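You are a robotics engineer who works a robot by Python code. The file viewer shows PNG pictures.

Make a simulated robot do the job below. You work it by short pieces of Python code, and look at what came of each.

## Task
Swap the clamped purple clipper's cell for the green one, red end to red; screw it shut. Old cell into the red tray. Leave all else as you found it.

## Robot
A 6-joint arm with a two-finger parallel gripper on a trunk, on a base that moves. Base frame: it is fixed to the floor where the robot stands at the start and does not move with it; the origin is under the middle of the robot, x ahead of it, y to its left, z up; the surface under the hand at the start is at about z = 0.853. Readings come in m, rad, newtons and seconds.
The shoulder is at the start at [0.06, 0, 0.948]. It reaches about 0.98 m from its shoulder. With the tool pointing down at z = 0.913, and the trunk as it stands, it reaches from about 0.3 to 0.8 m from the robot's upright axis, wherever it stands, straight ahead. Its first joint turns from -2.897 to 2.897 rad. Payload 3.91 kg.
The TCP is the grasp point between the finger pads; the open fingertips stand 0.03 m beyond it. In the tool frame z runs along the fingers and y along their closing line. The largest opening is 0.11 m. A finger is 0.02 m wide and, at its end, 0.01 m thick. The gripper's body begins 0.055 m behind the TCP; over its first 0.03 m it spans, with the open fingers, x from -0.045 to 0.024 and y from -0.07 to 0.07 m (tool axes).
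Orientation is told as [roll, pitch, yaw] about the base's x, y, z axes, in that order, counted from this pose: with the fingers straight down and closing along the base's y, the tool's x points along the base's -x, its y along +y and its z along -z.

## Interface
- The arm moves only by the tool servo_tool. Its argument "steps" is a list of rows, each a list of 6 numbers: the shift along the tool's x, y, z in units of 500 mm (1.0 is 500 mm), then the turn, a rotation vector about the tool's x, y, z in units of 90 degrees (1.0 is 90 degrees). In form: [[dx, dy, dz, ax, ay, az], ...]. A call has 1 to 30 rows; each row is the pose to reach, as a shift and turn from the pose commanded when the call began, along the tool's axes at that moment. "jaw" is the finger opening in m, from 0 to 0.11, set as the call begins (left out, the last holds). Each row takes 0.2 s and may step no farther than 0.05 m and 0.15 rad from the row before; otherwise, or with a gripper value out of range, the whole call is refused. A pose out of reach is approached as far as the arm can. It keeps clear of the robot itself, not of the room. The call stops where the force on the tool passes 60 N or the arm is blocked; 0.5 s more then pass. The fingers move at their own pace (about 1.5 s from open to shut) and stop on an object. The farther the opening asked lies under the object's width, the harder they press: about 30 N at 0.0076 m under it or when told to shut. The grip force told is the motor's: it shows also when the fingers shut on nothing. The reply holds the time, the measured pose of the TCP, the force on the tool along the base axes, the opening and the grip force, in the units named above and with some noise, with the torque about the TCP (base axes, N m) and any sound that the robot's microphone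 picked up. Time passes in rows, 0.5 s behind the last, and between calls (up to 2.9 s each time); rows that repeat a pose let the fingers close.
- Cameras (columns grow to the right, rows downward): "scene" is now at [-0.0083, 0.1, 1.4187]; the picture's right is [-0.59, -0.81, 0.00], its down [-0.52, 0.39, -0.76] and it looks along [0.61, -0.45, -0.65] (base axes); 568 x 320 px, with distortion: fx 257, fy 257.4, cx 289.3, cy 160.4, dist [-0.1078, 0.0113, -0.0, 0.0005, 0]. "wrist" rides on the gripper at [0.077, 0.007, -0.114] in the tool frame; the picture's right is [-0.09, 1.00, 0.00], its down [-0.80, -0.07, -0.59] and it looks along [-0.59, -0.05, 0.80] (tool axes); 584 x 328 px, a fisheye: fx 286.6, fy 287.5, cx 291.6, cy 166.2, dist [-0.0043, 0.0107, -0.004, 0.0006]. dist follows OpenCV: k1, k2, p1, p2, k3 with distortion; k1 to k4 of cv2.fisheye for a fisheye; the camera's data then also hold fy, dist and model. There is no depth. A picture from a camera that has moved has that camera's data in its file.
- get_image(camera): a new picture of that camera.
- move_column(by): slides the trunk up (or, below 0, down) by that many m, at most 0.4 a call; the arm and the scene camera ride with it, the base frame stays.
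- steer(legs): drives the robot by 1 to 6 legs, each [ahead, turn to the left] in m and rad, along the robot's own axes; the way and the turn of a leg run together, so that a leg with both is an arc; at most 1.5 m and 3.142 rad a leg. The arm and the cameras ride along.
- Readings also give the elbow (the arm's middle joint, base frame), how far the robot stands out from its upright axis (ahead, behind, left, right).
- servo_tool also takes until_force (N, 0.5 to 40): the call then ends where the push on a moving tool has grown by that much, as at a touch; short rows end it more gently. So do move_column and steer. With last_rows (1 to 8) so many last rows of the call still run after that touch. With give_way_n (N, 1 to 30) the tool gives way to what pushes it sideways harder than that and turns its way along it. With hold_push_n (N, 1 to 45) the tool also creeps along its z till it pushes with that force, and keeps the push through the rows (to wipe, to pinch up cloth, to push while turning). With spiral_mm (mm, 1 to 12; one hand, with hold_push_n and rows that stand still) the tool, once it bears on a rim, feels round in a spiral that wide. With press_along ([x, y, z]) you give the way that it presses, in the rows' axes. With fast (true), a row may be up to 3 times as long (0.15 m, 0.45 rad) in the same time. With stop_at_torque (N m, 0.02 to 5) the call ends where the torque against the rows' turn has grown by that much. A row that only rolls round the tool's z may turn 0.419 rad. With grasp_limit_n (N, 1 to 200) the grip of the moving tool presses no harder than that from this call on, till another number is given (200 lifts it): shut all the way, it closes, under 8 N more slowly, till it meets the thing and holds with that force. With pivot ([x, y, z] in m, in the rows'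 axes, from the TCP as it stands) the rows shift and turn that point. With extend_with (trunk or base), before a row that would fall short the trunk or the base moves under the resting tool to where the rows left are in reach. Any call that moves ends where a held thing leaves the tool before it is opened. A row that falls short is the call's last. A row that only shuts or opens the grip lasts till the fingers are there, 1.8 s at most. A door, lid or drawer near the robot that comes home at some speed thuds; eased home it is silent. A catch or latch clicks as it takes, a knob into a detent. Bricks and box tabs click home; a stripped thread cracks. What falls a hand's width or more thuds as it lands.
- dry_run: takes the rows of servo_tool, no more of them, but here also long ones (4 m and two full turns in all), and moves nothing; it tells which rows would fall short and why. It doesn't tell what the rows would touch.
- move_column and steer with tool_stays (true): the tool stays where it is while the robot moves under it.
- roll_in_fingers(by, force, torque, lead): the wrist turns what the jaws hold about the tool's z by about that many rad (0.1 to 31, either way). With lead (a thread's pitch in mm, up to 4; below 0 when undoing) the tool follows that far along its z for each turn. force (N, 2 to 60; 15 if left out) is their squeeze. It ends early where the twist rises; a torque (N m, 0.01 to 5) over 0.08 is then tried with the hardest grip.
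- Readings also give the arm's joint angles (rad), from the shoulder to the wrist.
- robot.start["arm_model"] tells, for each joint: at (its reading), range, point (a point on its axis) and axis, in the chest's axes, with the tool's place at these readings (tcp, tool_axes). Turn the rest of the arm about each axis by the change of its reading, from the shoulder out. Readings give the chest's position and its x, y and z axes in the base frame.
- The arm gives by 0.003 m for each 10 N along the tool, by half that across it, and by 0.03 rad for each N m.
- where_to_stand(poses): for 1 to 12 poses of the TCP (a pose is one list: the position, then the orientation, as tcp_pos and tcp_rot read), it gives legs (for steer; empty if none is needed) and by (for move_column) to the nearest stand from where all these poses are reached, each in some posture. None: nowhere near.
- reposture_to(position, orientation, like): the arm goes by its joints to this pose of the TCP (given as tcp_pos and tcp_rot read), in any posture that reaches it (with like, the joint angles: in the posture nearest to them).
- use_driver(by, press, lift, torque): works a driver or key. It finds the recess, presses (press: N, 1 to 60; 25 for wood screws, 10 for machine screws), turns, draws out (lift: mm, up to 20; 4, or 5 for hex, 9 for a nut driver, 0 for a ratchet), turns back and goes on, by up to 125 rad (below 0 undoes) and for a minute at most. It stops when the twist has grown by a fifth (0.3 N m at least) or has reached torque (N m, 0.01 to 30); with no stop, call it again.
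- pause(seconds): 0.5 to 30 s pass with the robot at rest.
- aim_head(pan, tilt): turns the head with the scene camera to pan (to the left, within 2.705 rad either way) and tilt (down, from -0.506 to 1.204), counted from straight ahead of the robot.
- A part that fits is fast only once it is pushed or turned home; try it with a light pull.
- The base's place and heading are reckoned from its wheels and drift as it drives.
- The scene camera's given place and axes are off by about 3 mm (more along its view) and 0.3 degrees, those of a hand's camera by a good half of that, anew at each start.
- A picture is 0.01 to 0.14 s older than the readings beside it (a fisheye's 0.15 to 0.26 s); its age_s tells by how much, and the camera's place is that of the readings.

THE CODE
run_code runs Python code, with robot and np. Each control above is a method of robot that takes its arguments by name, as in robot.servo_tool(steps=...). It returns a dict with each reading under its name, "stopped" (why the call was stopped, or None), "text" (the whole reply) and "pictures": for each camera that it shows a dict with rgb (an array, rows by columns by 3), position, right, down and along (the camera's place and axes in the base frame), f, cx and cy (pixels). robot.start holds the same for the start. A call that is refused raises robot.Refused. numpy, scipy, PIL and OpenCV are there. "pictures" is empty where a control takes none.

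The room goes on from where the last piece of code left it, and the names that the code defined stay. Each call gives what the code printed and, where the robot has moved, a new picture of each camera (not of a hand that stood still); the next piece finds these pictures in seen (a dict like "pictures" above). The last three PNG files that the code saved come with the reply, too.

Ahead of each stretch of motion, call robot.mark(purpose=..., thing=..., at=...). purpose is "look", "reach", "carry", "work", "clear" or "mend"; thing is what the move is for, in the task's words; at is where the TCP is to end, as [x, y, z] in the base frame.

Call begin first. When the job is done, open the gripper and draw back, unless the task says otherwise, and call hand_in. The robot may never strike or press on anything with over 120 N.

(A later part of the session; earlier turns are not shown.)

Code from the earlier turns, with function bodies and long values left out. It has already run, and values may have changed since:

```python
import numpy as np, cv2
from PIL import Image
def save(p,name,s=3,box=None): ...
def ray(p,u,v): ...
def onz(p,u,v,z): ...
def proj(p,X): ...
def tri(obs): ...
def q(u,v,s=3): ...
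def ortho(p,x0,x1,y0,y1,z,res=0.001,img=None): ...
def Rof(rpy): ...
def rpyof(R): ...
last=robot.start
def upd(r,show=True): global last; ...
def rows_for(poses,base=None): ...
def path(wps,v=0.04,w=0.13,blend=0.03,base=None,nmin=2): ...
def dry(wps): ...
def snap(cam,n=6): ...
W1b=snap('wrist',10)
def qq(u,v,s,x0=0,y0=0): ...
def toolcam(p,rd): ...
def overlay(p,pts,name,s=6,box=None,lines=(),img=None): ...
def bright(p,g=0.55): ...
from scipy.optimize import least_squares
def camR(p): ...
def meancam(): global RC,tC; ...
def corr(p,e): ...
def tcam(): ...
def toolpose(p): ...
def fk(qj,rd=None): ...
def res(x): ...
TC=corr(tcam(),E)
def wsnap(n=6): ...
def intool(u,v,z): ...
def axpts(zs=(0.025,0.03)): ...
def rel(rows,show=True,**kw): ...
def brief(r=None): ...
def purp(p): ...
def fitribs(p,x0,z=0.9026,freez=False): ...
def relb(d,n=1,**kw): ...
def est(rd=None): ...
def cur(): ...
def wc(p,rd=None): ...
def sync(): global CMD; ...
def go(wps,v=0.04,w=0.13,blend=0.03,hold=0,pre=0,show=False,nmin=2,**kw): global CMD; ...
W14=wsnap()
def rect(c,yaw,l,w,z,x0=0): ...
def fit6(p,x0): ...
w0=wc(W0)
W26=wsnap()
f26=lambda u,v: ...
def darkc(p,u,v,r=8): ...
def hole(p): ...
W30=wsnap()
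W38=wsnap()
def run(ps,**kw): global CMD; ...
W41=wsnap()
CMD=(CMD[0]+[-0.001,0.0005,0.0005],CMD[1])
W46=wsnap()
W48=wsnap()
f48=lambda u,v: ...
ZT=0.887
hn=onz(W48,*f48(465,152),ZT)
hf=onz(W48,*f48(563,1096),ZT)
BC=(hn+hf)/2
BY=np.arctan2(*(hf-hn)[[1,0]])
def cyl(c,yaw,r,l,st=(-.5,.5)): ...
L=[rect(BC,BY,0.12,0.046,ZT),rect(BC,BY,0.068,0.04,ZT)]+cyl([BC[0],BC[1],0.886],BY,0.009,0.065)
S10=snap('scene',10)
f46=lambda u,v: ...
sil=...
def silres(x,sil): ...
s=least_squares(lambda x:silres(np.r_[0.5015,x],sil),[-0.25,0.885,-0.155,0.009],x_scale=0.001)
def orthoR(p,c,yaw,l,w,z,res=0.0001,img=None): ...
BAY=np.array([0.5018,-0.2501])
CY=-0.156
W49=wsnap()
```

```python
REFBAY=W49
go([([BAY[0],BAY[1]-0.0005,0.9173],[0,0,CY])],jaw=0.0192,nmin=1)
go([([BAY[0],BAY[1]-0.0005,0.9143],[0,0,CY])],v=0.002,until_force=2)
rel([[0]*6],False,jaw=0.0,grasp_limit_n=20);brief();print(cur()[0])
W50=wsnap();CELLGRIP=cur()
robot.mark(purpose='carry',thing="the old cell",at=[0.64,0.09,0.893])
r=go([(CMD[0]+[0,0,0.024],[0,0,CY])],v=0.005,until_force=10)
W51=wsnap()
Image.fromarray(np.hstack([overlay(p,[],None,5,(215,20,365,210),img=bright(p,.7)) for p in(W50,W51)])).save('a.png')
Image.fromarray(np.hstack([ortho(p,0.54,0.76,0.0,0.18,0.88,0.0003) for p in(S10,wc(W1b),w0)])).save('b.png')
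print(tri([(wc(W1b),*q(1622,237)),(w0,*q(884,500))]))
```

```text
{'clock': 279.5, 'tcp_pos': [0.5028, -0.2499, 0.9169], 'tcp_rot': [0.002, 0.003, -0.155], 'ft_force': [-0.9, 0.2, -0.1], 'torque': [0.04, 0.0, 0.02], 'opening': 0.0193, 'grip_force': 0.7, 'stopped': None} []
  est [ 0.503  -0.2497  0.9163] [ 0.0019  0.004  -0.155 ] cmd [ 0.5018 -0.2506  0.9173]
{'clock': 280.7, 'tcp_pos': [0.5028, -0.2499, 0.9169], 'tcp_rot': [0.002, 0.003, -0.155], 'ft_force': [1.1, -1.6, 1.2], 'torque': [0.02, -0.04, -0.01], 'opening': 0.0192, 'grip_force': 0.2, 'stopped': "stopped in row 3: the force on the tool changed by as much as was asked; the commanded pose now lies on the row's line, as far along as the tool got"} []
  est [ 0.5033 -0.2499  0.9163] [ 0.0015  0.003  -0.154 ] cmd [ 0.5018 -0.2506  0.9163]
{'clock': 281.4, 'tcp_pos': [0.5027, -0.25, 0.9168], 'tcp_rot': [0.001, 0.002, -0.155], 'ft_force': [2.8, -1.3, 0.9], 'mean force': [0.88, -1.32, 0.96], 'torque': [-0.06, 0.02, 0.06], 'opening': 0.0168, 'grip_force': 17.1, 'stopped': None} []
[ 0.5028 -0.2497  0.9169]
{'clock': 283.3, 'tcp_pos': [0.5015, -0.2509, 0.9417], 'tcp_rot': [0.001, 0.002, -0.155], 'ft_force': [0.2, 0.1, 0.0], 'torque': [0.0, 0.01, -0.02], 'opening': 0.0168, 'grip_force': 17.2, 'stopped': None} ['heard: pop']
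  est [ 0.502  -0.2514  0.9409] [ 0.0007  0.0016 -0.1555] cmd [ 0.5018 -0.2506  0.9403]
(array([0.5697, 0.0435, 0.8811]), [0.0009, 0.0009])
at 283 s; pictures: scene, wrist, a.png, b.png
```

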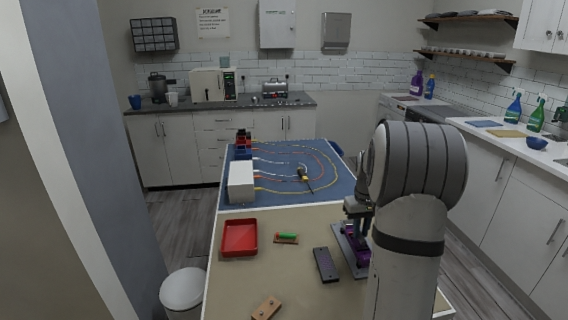

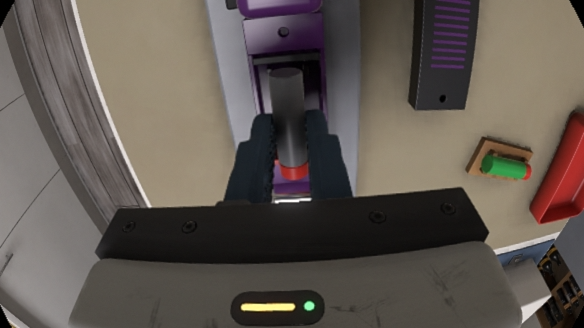

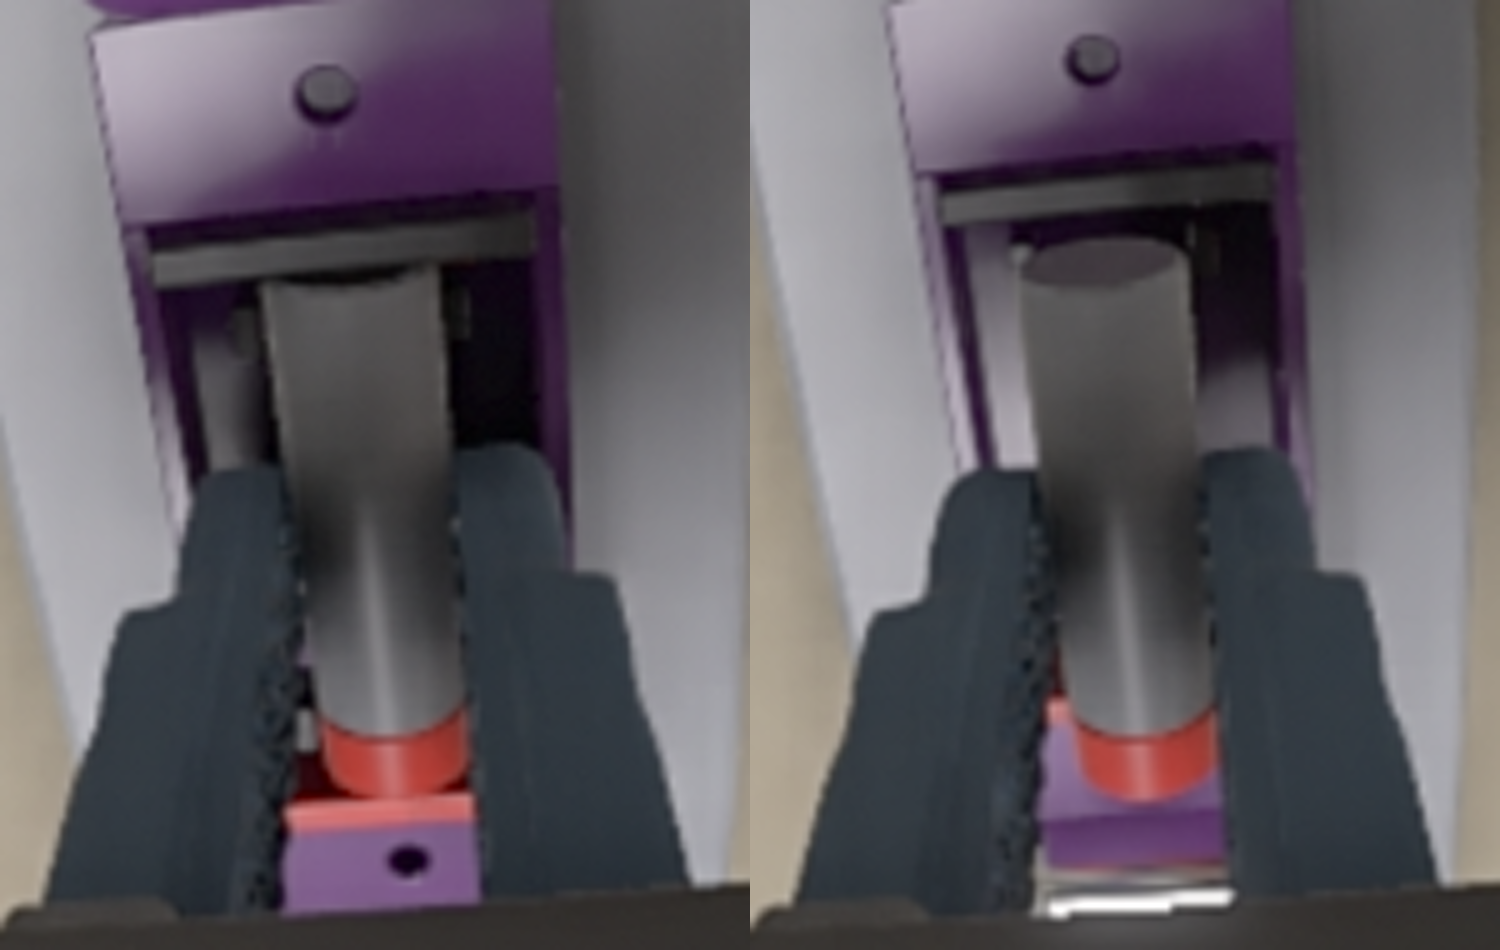

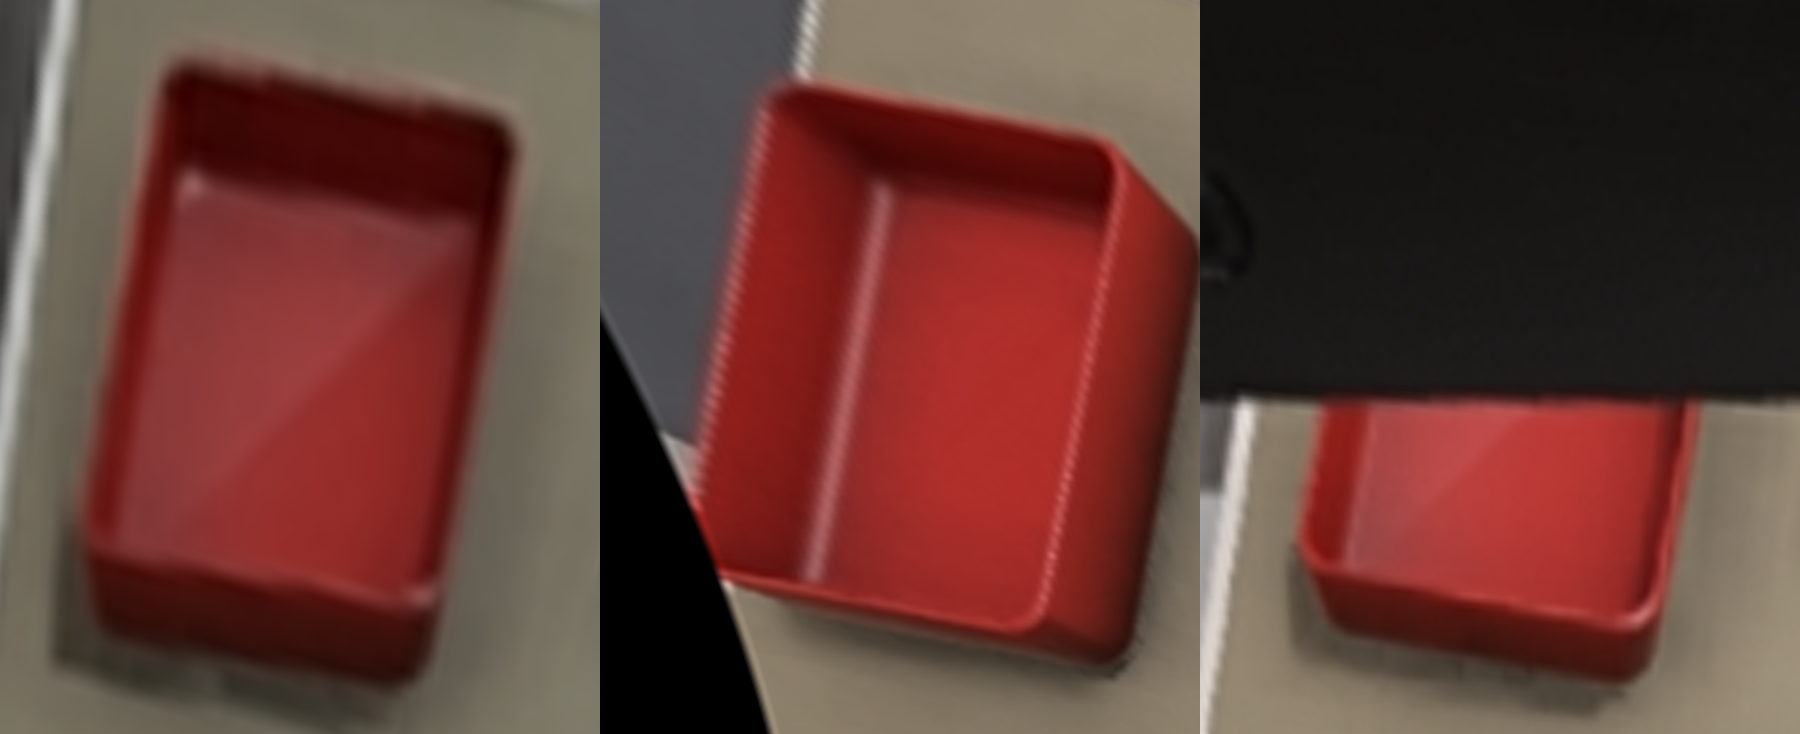

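```python
T=np.array([0.64,0.088,0.8935])
go([(CMD[0]+[0,0,0.02],[0,0,CY]),([T[0],T[1],0.96],[0,0,0.65]),(T+[0,0,0.012],[0,0,0.7])],v=0.035,blend=0.03)
r=go([(T-[0,0,0.006],[0,0,0.7])],v=0.004,until_force=2)
W52=wsnap();save(W52,'a.png',3)
S11=snap('scene',10);save(bright(S11,0.7),'c.png',14,(320,205,395,290))
```

```text
{'clock': 286.7, 'tcp_pos': [0.6375, 0.0887, 0.9056], 'tcp_rot': [0.002, 0.002, 0.704], 'ft_force': [0.4, 0.8, 0.1], 'torque': [0.0, 0.0, 0.01], 'opening': 0.0168, 'grip_force': 17.4, 'stopped': None} []
  est [0.6372 0.0892 0.905 ] [0.0023 0.0033 0.704 ] cmd [0.64   0.088  0.9055]
{'clock': 288.4, 'tcp_pos': [0.64, 0.0894, 0.8952], 'tcp_rot': [0.002, 0.0, 0.704], 'ft_force': [0.0, 0.7, 0.8], 'torque': [0.02, -0.02, 0.0], 'opening': 0.0168, 'grip_force': 17.1, 'stopped': "stopped in row 6: the force on the tool changed by as much as was asked; the commanded pose now lies on the row's line, as far along as the tool got"} []
  est [0.6395 0.0896 0.8946] [0.0018 0.0014 0.703 ] cmd [0.64   0.088  0.8946]
at 288 s; pictures: scene, wrist, a.png, c.png
```

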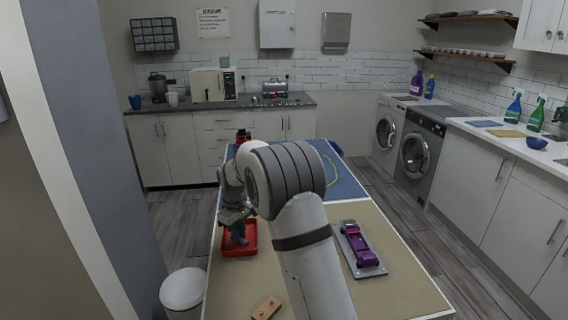

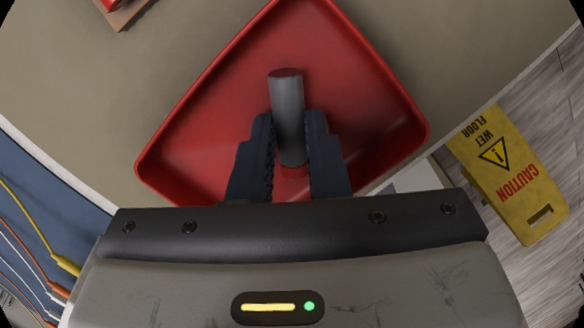

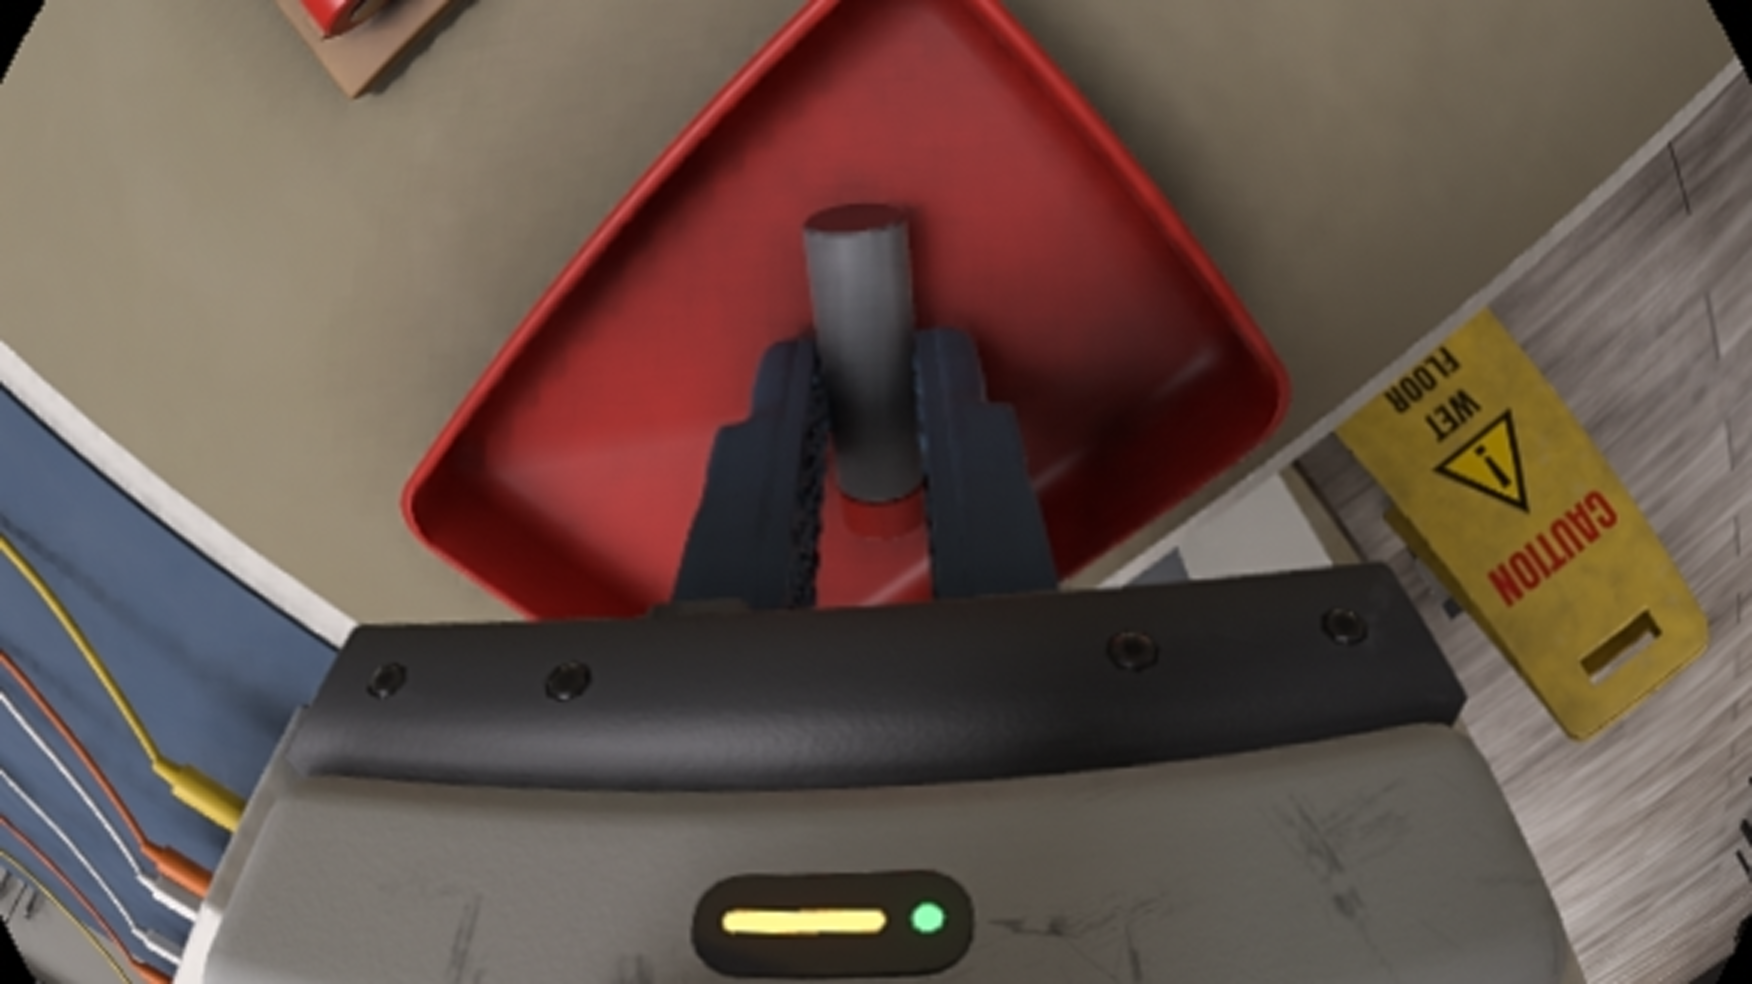

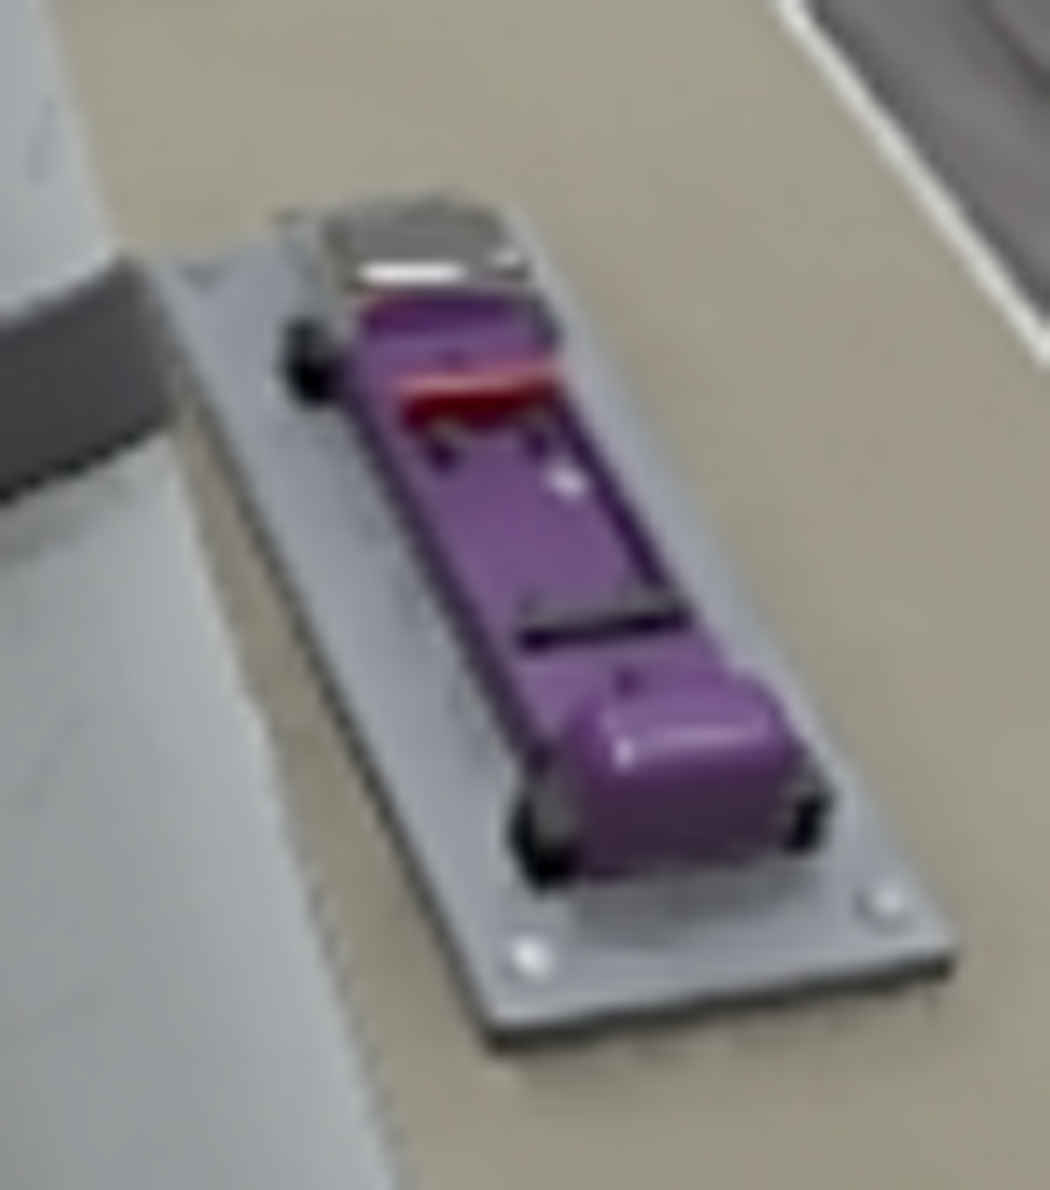

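```python
def cellmask(p,c):
    f=p['f32'];s=f.sum(2)+1
    g=(f[...,1]-np.maximum(f[...,0],f[...,2]))/s;rr=(f[...,0]-2.0*f[...,1])/s
    sc=cv2.resize(np.maximum(g-0.06,rr-0.02).astype(np.float32),None,fx=4,fy=4,interpolation=cv2.INTER_LINEAR)
    m=cv2.morphologyEx((sc>0).astype(np.uint8),cv2.MORPH_CLOSE,np.ones((11,11),np.uint8))
    n,lab=cv2.connectedComponents(m);u,v=proj(p,c)[0];l=lab[int(v*4+2),int(u*4+2)]
    ct=cv2.findContours((lab==l).astype(np.uint8),cv2.RETR_EXTERNAL,cv2.CHAIN_APPROX_NONE)[0][0][:,0]
    return (ct[::6]+.5)/4-.5
def fitcell(ps,x0,fix=False):
    cts=[cellmask(p,x0[:3]) for p in ps]
    def res(x):
        r=[]
        for p,ct in zip(ps,cts):
            uv=proj(p,np.vstack(cyl(x[:3],x[3],x[4],x[5])))
            from scipy.spatial import ConvexHull
            eq=ConvexHull(uv).equations;r+=list((ct@eq[:,:2].T+eq[:,2]).max(1))
        return np.array(r)
    s=least_squares(res,x0,x_scale=[1e-3,1e-3,1e-3,0.03,1e-3,1e-3],loss='soft_l1',f_scale=0.5);return s.x,np.std(s.fun)
G,e=fitcell([w0,wc(W1b),W48,W26,W49,W14,W38],np.array([0.609,-0.057,0.87,1.15,0.009,0.063]));print(G,e)
robot.mark(purpose='clear',thing="the old cell",at=list(T+[0,0,0.05]))
rel([[0]*6],False,jaw=0.032);brief()
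robot.mark(purpose='reach',thing="the green cell",at=[G[0],G[1],G[2]+0.028])
go([(CMD[0]+[0,0,0.05],[0,0,0.72]),([G[0],G[1],0.942],[0,0,G[3]]),([G[0],G[1],G[2]+0.05],[0,0,G[3]])],v=0.03,blend=0.02,hold=2)
W53=wsnap()
overlay(W53,axpts((0.03,cur()[0][2]-G[2])),'a.png',7,(215,30,365,190),lines=cyl(G[:3],G[3],G[4],G[5]),img=bright(W53,0.8))
```

```text
[ 0.6111 -0.0563  0.8695  1.1714  0.0087  0.0621] 1.1542422570107758
{'clock': 288.9, 'tcp_pos': [0.6392, 0.0911, 0.895], 'tcp_rot': [0.002, 0.0, 0.704], 'ft_force': [-0.4, 0.0, -0.5], 'mean force': [0.16, 0.07, 0.4], 'torque': [-0.02, -0.03, -0.02], 'opening': 0.0315, 'grip_force': 0.0, 'stopped': None} []
{'clock': 291.5, 'tcp_pos': [0.6128, -0.0548, 0.9206], 'tcp_rot': [0.002, -0.001, 1.177], 'ft_force': [0.2, 0.1, -0.2], 'mean force': [0.34, -0.08, 0.02], 'torque': [0.0, 0.01, 0.02], 'opening': 0.0315, 'grip_force': 0.0, 'stopped': None} []
  est [ 0.6134 -0.0547  0.9197] [ 0.0029 -0.0012  1.1778] cmd [ 0.6111 -0.0563  0.9195]
at 292 s; pictures: scene, wrist, a.png
```

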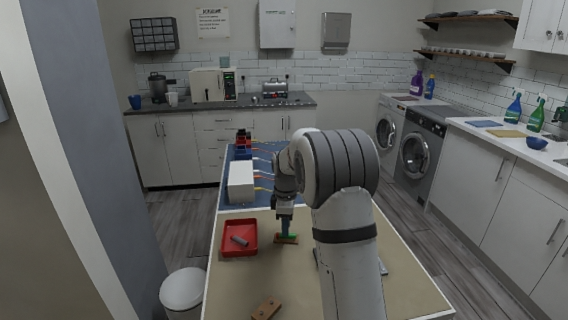

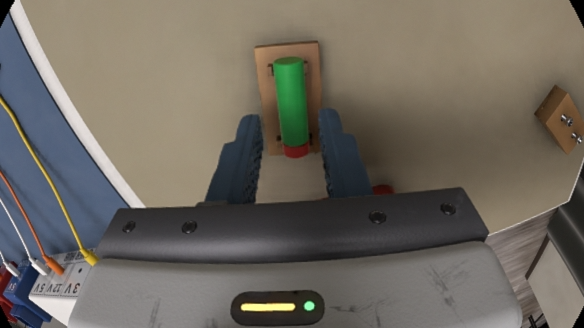

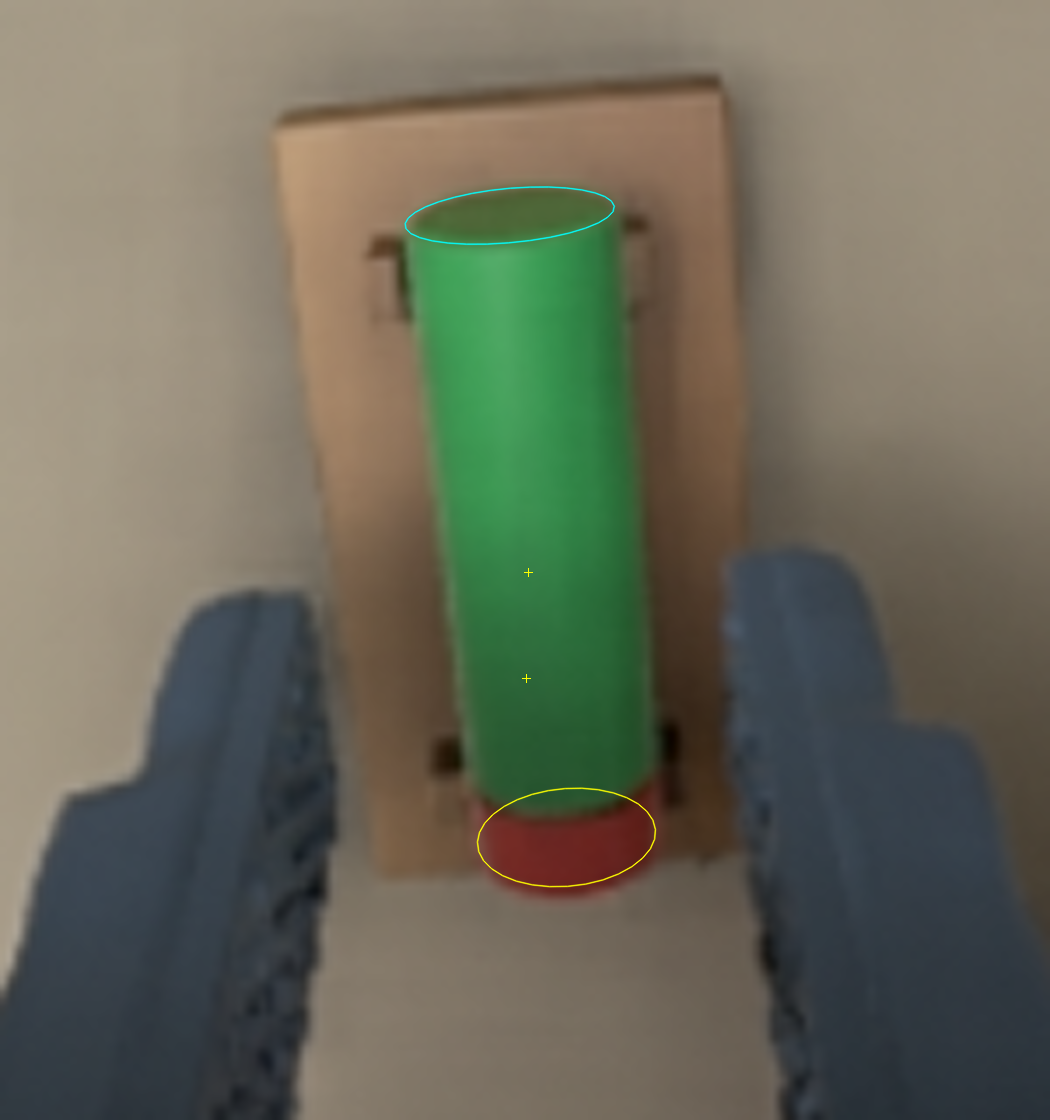

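```python
def tcp_img(p):
    c=dict(TC);c['rgb']=p['rgb'];c['f32']=p['f32'];return c
a=overlay(tcp_img(W52),[],None,9,(255,55,325,190),lines=cyl([0.001,0,0.0284],0,0.009,0.063),img=bright(W52,0.7))
G2=np.array([0.6113,-0.0553,0.870,1.171,0.009,0.063])
b=overlay(W53,[],None,9,(255,40,325,175),lines=cyl(G2[:3],G2[3],G2[4],G2[5]),img=bright(W53,0.8))
Image.fromarray(np.hstack([a,b])).save('a.png')
print(fitcell([W53,W53,W53,w0,W26,W38,W41,W30],G2))
```

```text
(array([ 0.6109, -0.0559,  0.8703,  1.1818,  0.0089,  0.0616]), np.float64(1.097909186238267))
at 292 s; pictures: a.png
```

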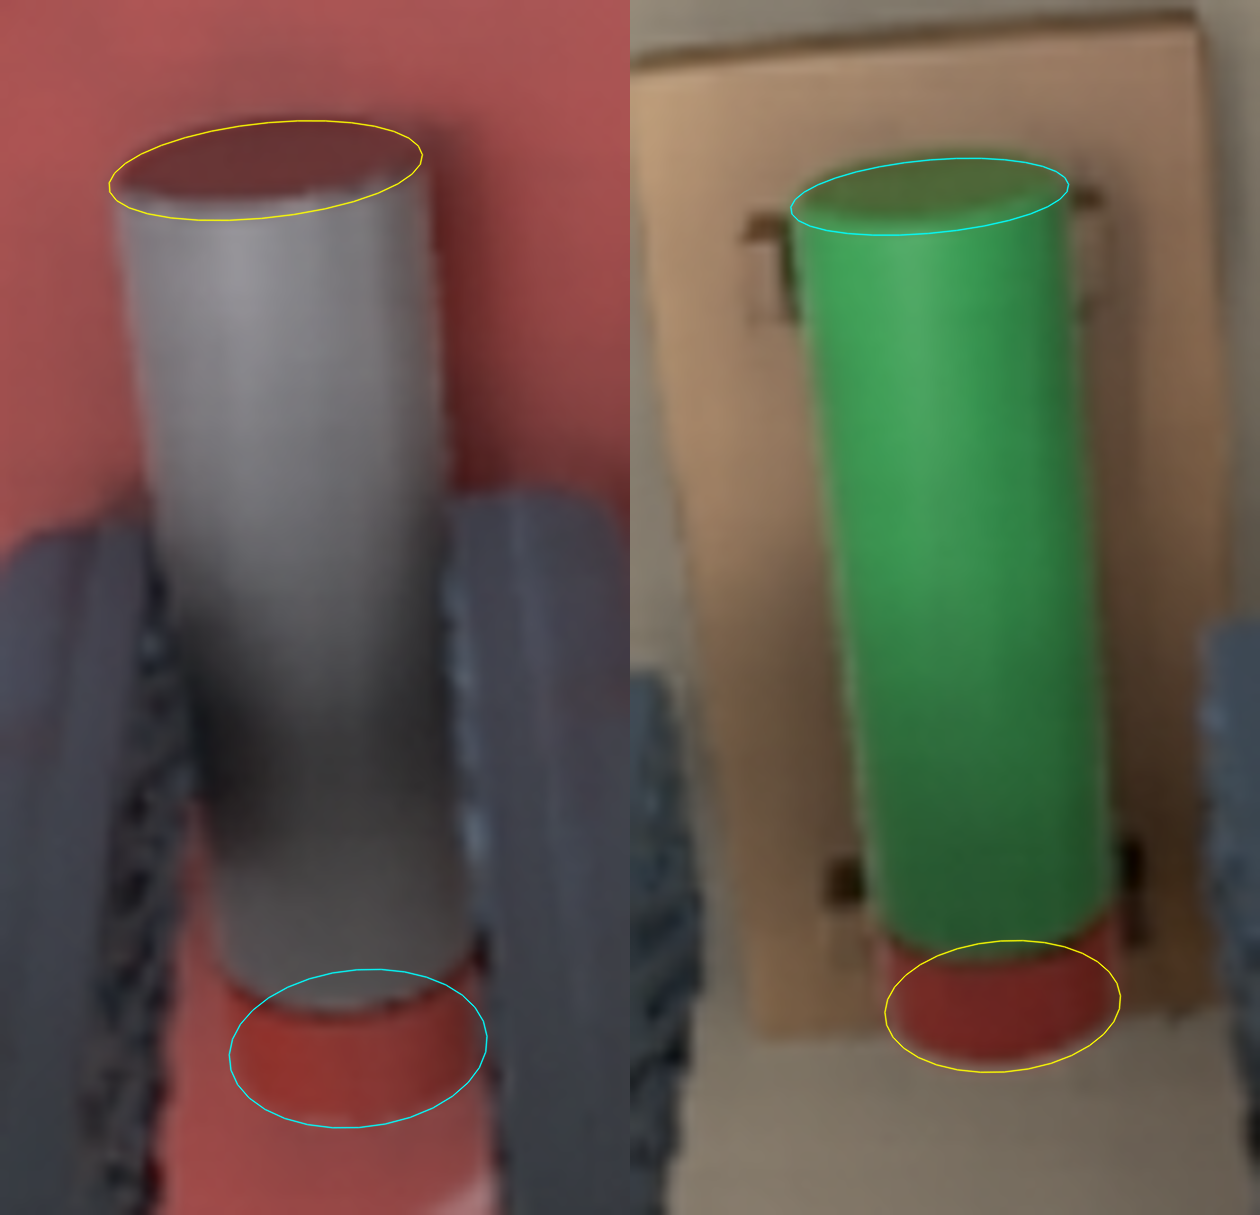

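```python
CMD=(CMD[0]+[0.001,0.001,0.0],CMD[1])
go([([0.6110,-0.0560,0.8983],[0,0,1.171])],v=0.008,hold=1,jaw=0.027)
W54=wsnap()
a=overlay(tcp_img(W52),[],None,9,(255,55,325,190),lines=cyl([0.001,0,0.0284],0,0.009,0.063),img=bright(W52,0.7))
b=overlay(tcp_img(W54),[],None,9,(255,55,325,190),lines=cyl([0.001,0,0.0284],0,0.009,0.063),img=bright(W54,0.7))
Image.fromarray(np.hstack([a,b])).save('a.png')
```

```text
{'clock': 292.8, 'tcp_pos': [0.6113, -0.0565, 0.8978], 'tcp_rot': [0.002, -0.001, 1.177], 'ft_force': [0.0, -0.6, 0.8], 'torque': [-0.03, 0.01, -0.01], 'opening': 0.0268, 'grip_force': 0.1, 'stopped': None} []
  est [ 0.611  -0.0566  0.8985] [ 0.0019 -0.0015  1.1767] cmd [ 0.611  -0.056   0.8983]
at 293 s; pictures: scene, wrist, a.png
```

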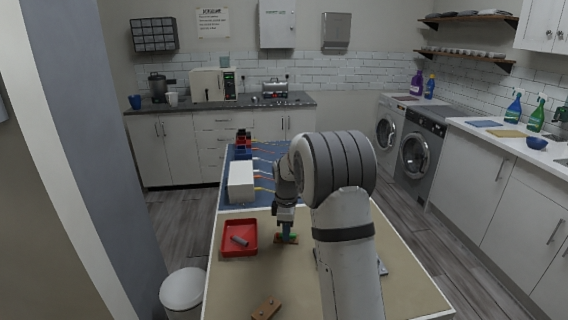

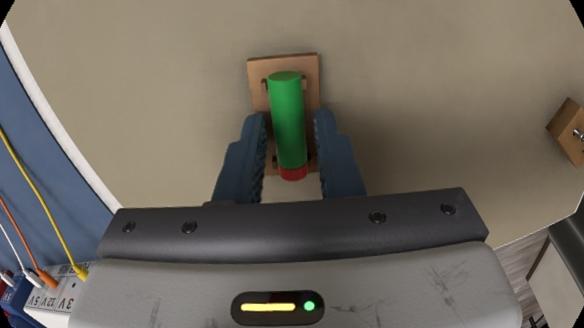

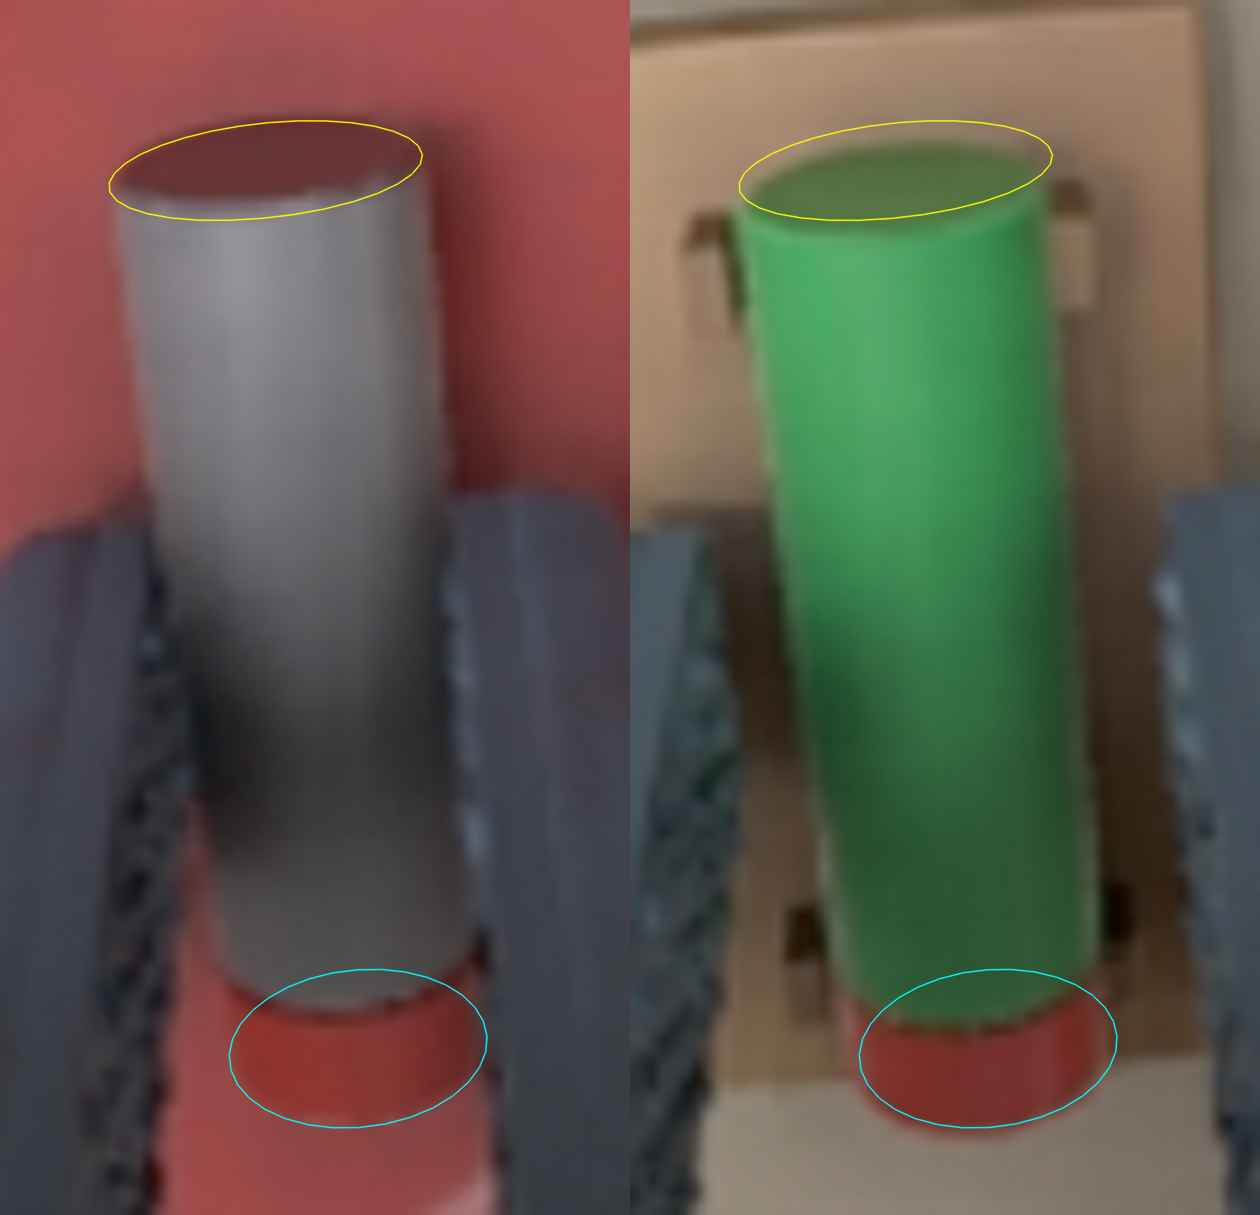

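```python
rel([[0]*6],False,jaw=0.0,grasp_limit_n=24);brief()
robot.mark(purpose='carry',thing="the green cell",at=[BAY[0],BAY[1],0.917])
if last['opening']>0.0155:
    go([(CMD[0]+[0,0,0.06],[0,0,1.171]),([BAY[0],BAY[1],0.96],[0,0,CY+0.02]),([BAY[0],BAY[1],0.936],[0,0,CY-0.002])],v=0.028,blend=0.022,hold=2)
W55=wsnap()
b=overlay(tcp_img(W55),[],None,7,(225,10,355,210),lines=cyl([-0.0002,0,0.0284],0,0.009,0.063),img=bright(W55,0.7))
Image.fromarray(b).save('a.png')
Image.fromarray(np.hstack([orthoR(p,BAY,BY,0.13,0.06,0.8869,img=bright(p,.7)) for p in(W49,W50,W55)])).save('b.png')
```

```text
{'clock': 293.9, 'tcp_pos': [0.6098, -0.0562, 0.8984], 'tcp_rot': [0.004, -0.001, 1.177], 'ft_force': [-0.2, -0.6, 0.6], 'mean force': [0.08, -0.24, -0.33], 'torque': [0.01, 0.0, 0.03], 'opening': 0.0169, 'grip_force': 21.0, 'stopped': None} []
{'clock': 297.6, 'tcp_pos': [0.5008, -0.2508, 0.9373], 'tcp_rot': [-0.001, 0.002, -0.156], 'ft_force': [0.5, 0.5, 0.4], 'mean force': [0.29, 0.12, -0.34], 'torque': [-0.01, 0.01, 0.02], 'opening': 0.0169, 'grip_force': 21.3, 'stopped': None} []
  est [ 0.5009 -0.2512  0.9381] [-0.0015  0.002  -0.1557] cmd [ 0.5018 -0.2501  0.936 ]
at 298 s; pictures: scene, wrist, a.png, b.png
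```

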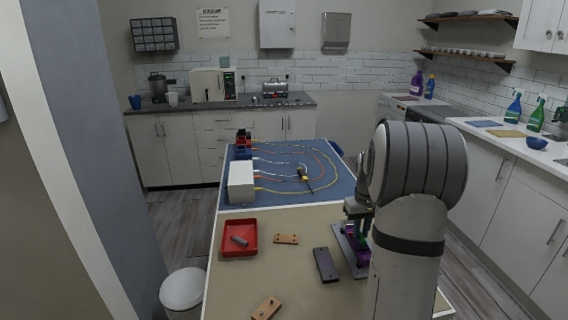

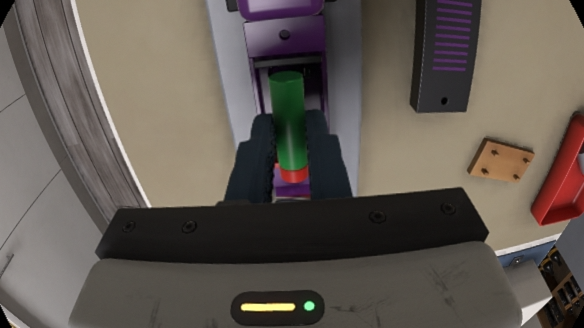

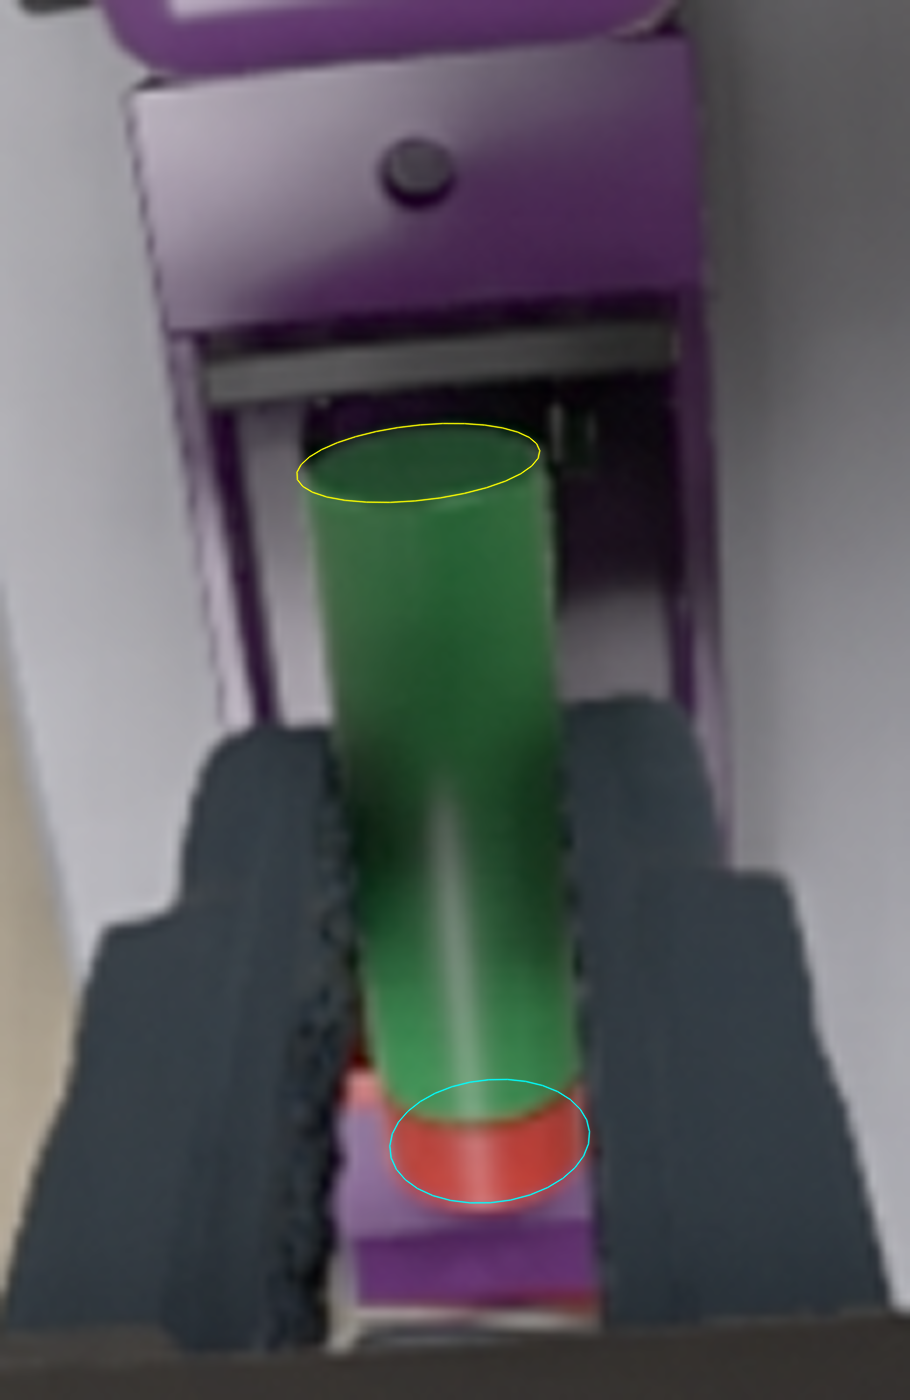

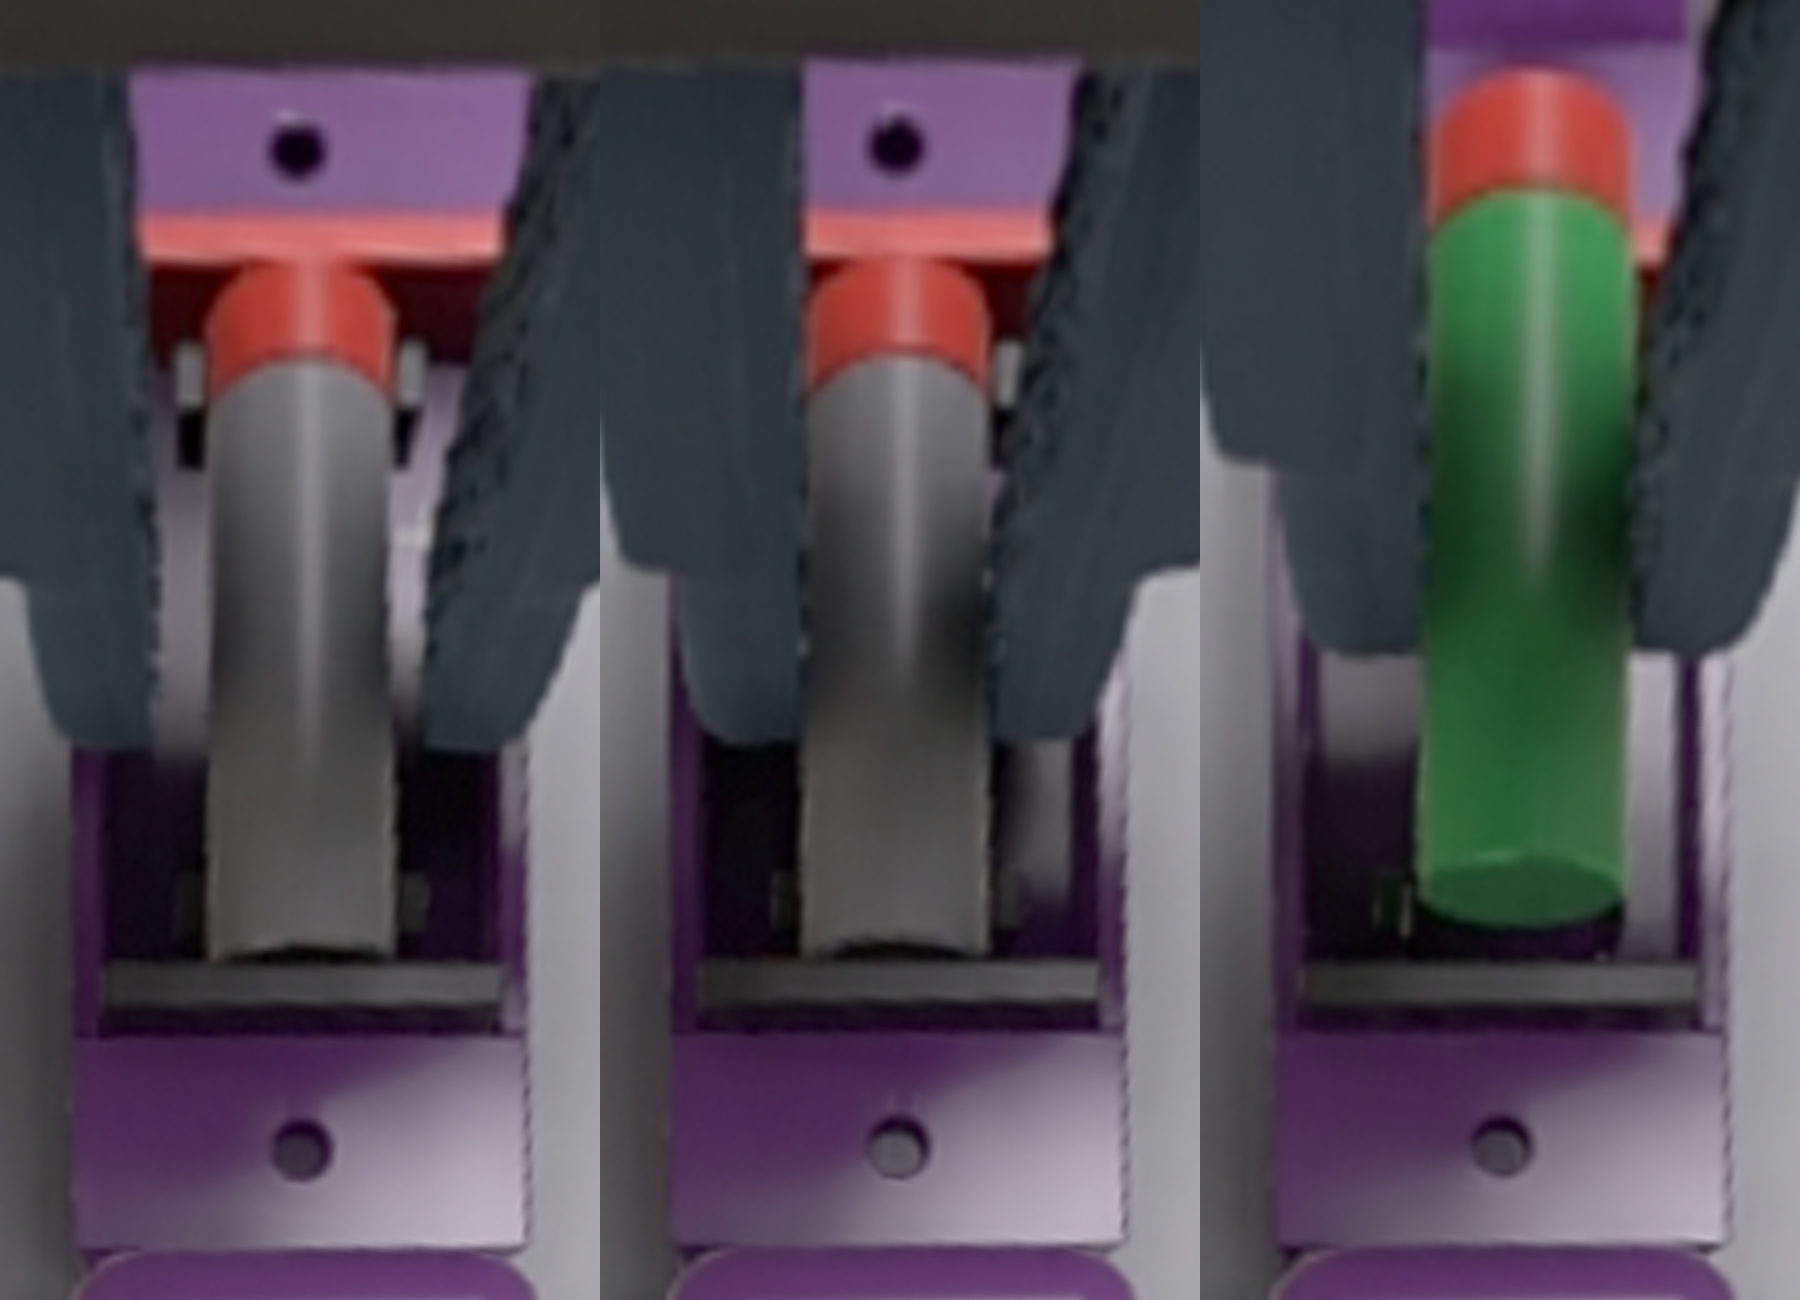

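```python
CMD=(CMD[0]+[-0.0004,-0.0005,0.001],CMD[1])
go([([0.5010,-0.2498,0.933],[0,0,CY-0.001]),([0.5010,-0.2498,0.915],[0,0,CY-0.001])],v=0.0025,blend=0.001,until_force=2)
W56=wsnap()
Image.fromarray(np.hstack([orthoR(p,BAY,BY,0.13,0.06,0.8869,img=bright(p,.7)) for p in(W50,W56)])).save('b.png')
```

```text
{'clock': 300.4, 'tcp_pos': [0.5011, -0.2504, 0.9172], 'tcp_rot': [-0.001, 0.002, -0.156], 'ft_force': [-0.9, -0.2, 1.4], 'torque': [0.0, 0.03, 0.03], 'opening': 0.0169, 'grip_force': 21.3, 'stopped': "stopped in row 11: the force on the tool changed by as much as was asked; the commanded pose now lies on the row's line, as far along as the tool got"} ['heard: snap']
  est [ 0.5005 -0.25    0.9165] [-0.0011  0.003  -0.1556] cmd [ 0.501  -0.2498  0.9165]
at 300 s; pictures: scene, wrist, b.png
```

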